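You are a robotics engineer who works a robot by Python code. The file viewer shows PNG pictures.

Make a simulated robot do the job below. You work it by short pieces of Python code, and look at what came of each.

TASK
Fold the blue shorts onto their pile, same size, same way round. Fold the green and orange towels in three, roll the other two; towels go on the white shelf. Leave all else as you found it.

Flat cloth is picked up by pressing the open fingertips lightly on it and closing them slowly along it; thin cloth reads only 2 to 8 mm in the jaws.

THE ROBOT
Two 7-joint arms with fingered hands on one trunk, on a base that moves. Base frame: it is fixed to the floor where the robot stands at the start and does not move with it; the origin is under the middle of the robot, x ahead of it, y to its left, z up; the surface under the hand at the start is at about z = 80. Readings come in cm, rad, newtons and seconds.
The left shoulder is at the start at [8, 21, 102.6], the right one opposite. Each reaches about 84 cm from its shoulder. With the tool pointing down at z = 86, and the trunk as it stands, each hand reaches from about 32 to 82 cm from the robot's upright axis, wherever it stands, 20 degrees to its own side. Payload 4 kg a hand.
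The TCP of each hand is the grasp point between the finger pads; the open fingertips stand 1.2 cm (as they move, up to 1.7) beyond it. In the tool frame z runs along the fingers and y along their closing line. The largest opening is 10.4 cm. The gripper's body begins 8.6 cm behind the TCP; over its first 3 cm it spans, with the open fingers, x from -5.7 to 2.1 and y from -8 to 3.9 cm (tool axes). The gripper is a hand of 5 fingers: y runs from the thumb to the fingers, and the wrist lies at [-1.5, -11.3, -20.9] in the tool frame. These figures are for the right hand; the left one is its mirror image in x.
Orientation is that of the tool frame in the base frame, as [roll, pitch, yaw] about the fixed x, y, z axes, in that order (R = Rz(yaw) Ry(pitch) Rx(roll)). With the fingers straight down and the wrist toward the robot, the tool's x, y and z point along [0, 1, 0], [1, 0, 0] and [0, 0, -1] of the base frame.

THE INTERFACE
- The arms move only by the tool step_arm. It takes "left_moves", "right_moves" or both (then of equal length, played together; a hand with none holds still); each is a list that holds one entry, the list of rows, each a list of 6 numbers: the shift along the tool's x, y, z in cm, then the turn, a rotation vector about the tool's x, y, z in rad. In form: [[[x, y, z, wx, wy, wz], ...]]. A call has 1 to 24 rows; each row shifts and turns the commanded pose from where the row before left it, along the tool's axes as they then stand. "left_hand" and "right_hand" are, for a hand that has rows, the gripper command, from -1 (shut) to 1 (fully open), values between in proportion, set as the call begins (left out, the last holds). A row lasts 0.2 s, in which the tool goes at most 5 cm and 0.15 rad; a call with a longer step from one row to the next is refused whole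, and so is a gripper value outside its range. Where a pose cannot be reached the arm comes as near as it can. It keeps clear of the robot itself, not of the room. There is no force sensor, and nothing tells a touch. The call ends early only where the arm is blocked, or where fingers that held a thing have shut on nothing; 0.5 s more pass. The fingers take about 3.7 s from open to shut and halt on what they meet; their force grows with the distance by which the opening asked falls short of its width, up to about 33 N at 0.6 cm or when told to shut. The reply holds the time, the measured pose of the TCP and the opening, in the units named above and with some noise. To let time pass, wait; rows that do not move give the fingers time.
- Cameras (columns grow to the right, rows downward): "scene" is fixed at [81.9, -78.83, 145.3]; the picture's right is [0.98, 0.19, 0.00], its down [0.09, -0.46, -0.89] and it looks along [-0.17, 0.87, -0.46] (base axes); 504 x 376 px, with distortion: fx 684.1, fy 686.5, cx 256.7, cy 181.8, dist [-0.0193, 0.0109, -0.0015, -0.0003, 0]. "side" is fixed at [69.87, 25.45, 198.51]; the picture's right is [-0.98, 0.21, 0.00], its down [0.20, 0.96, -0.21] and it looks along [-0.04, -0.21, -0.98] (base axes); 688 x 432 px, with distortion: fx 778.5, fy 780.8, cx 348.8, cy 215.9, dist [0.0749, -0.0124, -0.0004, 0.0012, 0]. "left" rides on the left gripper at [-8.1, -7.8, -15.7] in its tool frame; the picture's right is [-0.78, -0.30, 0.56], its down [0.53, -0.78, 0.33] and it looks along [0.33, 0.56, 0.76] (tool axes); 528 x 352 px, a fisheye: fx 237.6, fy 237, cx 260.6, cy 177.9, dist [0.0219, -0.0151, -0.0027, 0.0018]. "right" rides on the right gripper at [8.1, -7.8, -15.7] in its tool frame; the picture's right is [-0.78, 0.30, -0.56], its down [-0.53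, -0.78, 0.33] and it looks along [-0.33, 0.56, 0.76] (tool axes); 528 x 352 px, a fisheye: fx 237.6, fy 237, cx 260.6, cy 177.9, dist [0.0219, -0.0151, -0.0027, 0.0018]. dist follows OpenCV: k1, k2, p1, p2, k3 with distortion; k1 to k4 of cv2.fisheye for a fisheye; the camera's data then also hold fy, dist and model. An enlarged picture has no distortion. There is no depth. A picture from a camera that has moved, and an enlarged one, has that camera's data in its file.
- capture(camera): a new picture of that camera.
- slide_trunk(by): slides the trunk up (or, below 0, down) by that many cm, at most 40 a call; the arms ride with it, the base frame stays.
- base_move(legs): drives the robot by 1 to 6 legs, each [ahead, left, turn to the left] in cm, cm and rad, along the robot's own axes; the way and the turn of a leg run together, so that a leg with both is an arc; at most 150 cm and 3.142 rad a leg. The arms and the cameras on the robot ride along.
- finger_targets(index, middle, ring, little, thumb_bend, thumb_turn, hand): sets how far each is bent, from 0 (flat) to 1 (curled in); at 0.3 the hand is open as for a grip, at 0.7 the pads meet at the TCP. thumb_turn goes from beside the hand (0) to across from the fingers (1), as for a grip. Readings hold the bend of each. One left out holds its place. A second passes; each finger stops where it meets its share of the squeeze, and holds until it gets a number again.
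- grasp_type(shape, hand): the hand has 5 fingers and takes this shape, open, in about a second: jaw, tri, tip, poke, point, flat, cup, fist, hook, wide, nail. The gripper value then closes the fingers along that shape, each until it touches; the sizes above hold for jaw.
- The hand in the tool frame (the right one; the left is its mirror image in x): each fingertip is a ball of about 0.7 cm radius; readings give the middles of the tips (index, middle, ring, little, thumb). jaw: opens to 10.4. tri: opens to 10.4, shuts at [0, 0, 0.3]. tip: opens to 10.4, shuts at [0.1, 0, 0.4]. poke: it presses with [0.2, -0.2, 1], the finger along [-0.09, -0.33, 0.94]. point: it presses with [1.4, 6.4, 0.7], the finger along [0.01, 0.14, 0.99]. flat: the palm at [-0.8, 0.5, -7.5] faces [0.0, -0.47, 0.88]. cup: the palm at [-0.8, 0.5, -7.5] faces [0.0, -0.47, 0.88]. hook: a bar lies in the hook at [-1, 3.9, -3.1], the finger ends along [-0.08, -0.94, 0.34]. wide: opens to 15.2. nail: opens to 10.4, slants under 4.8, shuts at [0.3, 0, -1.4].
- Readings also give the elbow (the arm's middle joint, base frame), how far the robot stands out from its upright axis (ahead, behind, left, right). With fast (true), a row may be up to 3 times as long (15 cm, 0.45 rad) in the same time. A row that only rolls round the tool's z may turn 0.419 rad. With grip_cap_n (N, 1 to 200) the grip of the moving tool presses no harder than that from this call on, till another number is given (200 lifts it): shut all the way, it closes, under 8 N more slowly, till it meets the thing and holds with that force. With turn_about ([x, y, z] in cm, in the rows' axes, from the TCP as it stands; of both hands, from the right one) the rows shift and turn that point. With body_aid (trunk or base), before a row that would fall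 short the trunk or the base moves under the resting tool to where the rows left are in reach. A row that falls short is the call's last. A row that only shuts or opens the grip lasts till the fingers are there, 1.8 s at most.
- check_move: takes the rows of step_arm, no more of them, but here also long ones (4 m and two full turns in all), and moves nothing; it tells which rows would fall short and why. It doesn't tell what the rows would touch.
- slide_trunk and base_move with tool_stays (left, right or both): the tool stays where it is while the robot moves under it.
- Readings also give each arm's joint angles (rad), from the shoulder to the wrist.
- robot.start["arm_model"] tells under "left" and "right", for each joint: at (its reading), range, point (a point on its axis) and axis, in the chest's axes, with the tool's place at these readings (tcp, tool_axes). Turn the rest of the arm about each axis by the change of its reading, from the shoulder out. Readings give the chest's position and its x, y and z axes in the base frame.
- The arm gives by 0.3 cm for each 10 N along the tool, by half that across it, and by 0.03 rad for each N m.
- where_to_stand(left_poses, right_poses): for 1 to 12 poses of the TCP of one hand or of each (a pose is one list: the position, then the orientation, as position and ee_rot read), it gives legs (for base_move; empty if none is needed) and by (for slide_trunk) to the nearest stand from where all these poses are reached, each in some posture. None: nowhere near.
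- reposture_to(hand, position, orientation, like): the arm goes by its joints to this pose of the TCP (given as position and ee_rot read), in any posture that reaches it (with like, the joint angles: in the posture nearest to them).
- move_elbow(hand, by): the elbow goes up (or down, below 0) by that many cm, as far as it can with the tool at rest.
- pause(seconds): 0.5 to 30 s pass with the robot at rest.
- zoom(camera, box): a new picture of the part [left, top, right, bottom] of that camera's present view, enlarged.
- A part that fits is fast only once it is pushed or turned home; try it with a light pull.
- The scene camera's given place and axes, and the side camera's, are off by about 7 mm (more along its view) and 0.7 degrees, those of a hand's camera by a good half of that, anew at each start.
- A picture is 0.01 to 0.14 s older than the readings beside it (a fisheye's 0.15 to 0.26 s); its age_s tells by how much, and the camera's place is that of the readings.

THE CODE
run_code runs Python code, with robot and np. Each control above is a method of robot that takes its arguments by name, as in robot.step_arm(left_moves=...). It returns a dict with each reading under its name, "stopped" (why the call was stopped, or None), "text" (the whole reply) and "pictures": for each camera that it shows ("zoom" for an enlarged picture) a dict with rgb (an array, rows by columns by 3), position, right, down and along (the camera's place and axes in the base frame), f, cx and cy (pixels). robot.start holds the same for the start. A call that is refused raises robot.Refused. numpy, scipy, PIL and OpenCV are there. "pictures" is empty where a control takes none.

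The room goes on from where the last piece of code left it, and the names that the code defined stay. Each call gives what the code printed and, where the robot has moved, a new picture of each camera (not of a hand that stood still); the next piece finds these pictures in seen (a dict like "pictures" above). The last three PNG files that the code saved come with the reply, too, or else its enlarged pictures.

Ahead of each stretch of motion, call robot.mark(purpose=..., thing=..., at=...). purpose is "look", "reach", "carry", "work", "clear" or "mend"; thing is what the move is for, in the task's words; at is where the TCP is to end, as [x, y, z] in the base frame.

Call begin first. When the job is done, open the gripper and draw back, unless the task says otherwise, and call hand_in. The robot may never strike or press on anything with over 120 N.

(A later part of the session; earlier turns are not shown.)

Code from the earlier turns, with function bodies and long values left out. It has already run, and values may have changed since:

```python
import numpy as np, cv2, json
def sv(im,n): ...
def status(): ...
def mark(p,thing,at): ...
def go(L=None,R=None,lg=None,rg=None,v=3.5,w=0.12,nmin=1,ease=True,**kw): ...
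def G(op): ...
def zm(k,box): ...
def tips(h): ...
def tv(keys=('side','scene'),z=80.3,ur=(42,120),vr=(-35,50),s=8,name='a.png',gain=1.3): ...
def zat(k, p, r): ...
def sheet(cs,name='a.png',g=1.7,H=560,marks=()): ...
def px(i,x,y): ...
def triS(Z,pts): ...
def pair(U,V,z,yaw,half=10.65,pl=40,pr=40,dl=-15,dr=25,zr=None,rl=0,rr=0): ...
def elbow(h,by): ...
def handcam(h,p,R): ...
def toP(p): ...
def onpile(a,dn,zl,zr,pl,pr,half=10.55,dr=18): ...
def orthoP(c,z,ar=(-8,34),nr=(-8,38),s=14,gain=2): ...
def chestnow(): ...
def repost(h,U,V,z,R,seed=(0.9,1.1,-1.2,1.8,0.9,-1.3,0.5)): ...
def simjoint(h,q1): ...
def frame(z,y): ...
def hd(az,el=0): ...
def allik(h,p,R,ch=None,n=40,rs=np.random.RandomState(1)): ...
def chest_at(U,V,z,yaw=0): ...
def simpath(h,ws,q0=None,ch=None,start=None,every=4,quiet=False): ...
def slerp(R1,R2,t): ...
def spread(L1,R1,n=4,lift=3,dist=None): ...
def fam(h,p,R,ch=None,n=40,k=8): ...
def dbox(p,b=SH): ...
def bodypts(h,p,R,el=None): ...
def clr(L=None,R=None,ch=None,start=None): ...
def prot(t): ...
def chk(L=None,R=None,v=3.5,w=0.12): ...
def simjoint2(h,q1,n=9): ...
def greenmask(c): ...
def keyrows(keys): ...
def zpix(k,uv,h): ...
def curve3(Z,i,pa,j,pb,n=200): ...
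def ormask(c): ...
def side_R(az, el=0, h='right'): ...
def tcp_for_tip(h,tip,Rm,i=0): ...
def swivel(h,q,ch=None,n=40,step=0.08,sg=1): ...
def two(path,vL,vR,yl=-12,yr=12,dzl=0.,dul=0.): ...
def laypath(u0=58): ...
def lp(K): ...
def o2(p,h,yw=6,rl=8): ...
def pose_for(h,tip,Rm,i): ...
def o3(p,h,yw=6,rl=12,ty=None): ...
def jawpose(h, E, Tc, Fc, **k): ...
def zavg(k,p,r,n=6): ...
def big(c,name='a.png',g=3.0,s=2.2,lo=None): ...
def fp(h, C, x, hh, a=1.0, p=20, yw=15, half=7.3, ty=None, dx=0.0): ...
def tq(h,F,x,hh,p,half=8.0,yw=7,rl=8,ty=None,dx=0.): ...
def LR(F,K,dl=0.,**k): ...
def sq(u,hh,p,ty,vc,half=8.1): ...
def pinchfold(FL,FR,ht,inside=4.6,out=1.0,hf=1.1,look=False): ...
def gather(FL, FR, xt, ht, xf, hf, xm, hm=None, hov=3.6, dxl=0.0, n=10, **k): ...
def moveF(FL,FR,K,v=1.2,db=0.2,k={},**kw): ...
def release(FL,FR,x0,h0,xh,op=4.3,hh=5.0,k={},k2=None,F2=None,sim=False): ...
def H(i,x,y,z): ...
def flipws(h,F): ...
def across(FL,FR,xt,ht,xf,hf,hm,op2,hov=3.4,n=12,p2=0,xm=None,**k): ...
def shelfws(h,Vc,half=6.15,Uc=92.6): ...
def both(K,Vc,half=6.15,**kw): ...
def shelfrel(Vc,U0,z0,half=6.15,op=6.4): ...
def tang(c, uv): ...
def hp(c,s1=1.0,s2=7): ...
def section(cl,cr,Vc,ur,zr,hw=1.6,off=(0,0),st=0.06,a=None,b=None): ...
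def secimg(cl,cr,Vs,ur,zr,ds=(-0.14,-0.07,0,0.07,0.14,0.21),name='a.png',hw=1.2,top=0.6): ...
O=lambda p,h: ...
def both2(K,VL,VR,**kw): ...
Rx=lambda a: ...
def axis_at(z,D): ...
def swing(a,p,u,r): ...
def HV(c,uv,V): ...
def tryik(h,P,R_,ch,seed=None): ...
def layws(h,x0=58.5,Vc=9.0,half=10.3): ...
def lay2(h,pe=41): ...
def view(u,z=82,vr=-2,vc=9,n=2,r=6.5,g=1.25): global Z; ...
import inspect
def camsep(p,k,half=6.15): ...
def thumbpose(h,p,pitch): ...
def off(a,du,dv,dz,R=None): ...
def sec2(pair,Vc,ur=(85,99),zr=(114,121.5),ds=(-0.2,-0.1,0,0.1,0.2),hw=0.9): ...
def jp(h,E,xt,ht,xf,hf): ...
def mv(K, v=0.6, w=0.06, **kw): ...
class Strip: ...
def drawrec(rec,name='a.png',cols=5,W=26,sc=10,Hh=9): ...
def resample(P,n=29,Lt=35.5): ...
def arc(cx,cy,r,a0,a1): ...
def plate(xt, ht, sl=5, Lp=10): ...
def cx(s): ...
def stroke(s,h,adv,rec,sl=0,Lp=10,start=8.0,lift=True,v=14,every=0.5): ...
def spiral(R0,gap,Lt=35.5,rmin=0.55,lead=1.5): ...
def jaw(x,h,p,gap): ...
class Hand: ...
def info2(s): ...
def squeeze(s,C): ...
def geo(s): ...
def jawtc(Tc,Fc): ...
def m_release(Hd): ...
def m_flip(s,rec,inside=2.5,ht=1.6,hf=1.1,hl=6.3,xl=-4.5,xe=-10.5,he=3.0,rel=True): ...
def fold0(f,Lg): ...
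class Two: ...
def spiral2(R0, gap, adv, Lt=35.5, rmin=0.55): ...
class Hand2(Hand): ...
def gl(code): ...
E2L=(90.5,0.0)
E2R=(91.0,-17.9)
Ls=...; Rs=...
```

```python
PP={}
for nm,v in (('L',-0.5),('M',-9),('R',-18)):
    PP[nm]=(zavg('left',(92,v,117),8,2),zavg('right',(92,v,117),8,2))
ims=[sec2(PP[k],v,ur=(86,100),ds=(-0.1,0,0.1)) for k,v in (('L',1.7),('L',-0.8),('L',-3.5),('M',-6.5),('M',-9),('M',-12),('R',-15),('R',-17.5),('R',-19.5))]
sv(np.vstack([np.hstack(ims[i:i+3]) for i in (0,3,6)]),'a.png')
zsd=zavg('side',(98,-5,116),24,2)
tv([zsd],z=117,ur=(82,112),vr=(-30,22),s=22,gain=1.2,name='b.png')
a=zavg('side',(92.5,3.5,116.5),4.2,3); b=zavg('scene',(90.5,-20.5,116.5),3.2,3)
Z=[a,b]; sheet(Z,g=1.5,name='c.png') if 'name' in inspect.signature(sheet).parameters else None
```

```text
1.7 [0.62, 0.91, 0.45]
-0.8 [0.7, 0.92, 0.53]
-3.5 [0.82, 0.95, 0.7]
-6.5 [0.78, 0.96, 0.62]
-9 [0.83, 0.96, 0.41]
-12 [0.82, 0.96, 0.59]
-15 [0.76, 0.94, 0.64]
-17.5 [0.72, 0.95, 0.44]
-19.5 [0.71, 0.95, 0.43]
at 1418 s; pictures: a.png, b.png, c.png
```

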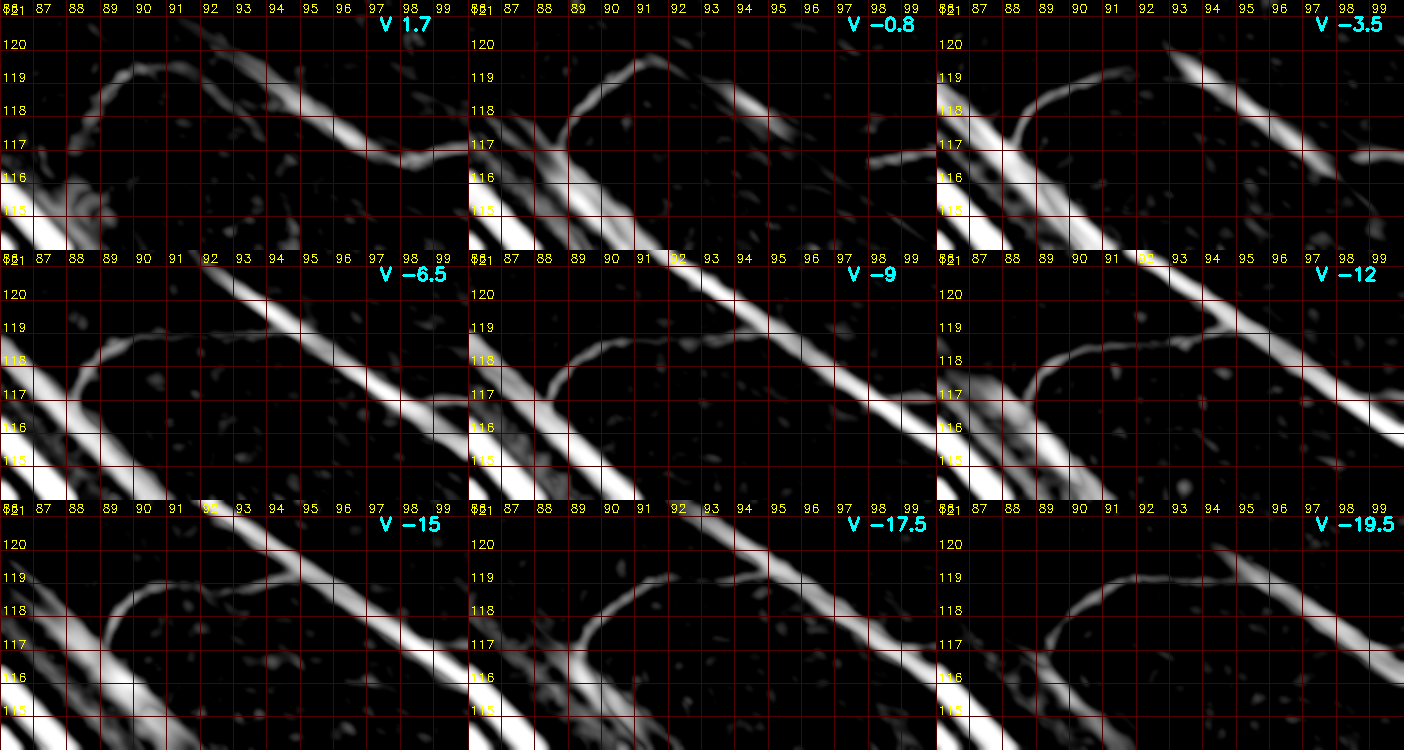

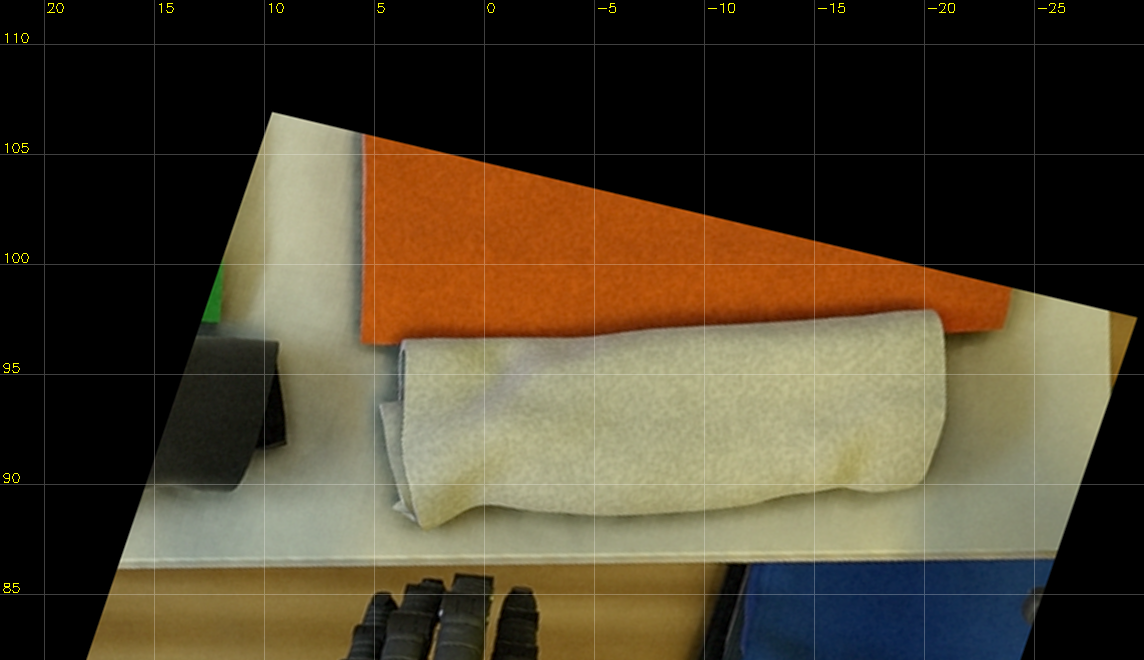

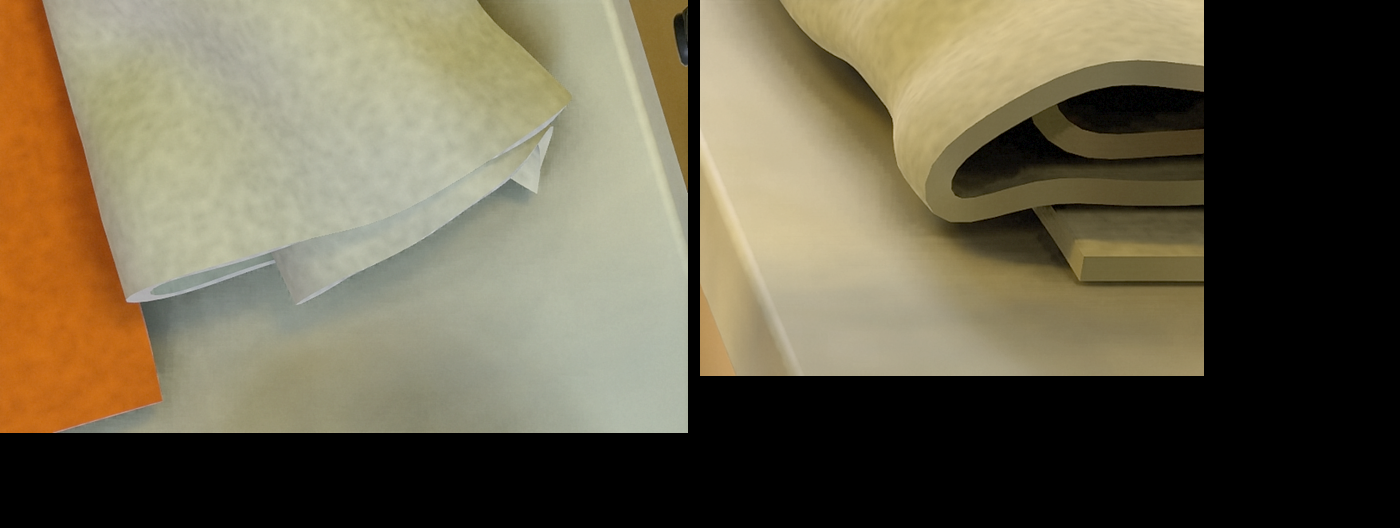

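```python
Z=[zavg('left',(92,-39,83),24,2),zavg('right',(100,22,116),24,2),zavg('right',(103,-9,116),22,2),zavg('side',(85,-32,84),20,2)]; sheet(Z,g=1.3)
status()
```

```text
t=1418.3 base U,V=31.6,-8.2 yaw 0.3 chest z 141.0
left T [ 76.9    2.11 128.  ] cmd-err [-0.1   0.11  0.  ] rot err 0.005 open 10.11 q [-0.36  0.48  0.23  2.34  0.07 -1.77  0.12] elbow [ 51.   8. 114.]
right T [ 76.87 -19.92 127.95] cmd-err [-0.13  0.08 -0.05] rot err 0.006 open 9.88 q [-0.13  0.47  0.06  2.35  0.17 -1.77  0.17] elbow [ 51. -28. 113.]
at 1418 s; pictures: a.png
```

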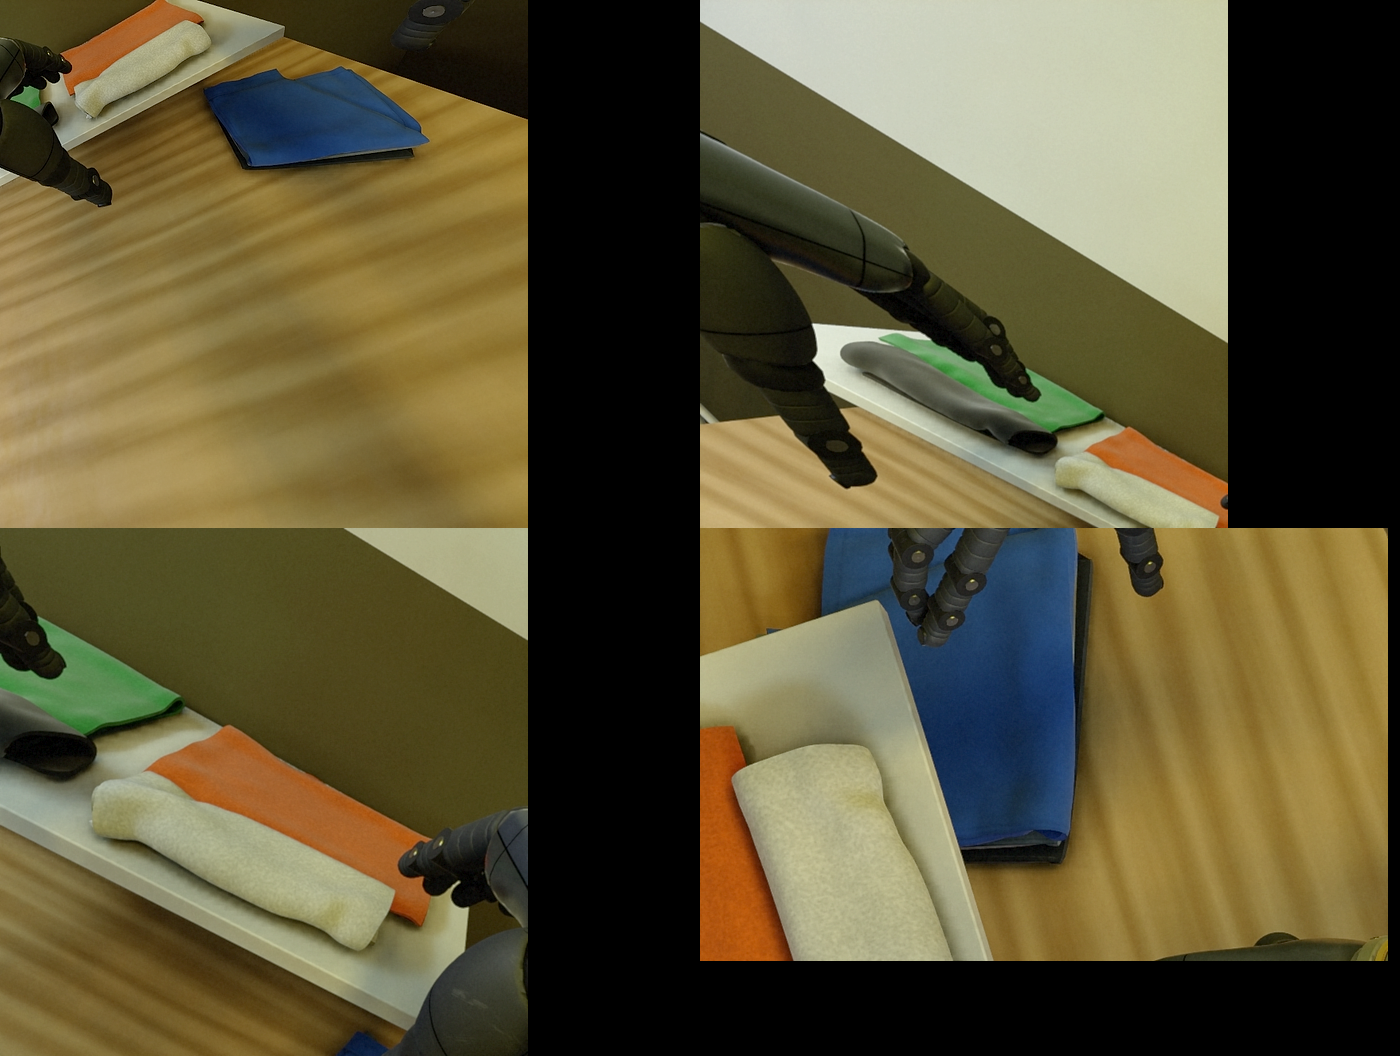

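Request:
hand_in()

```text
Handed in.
```

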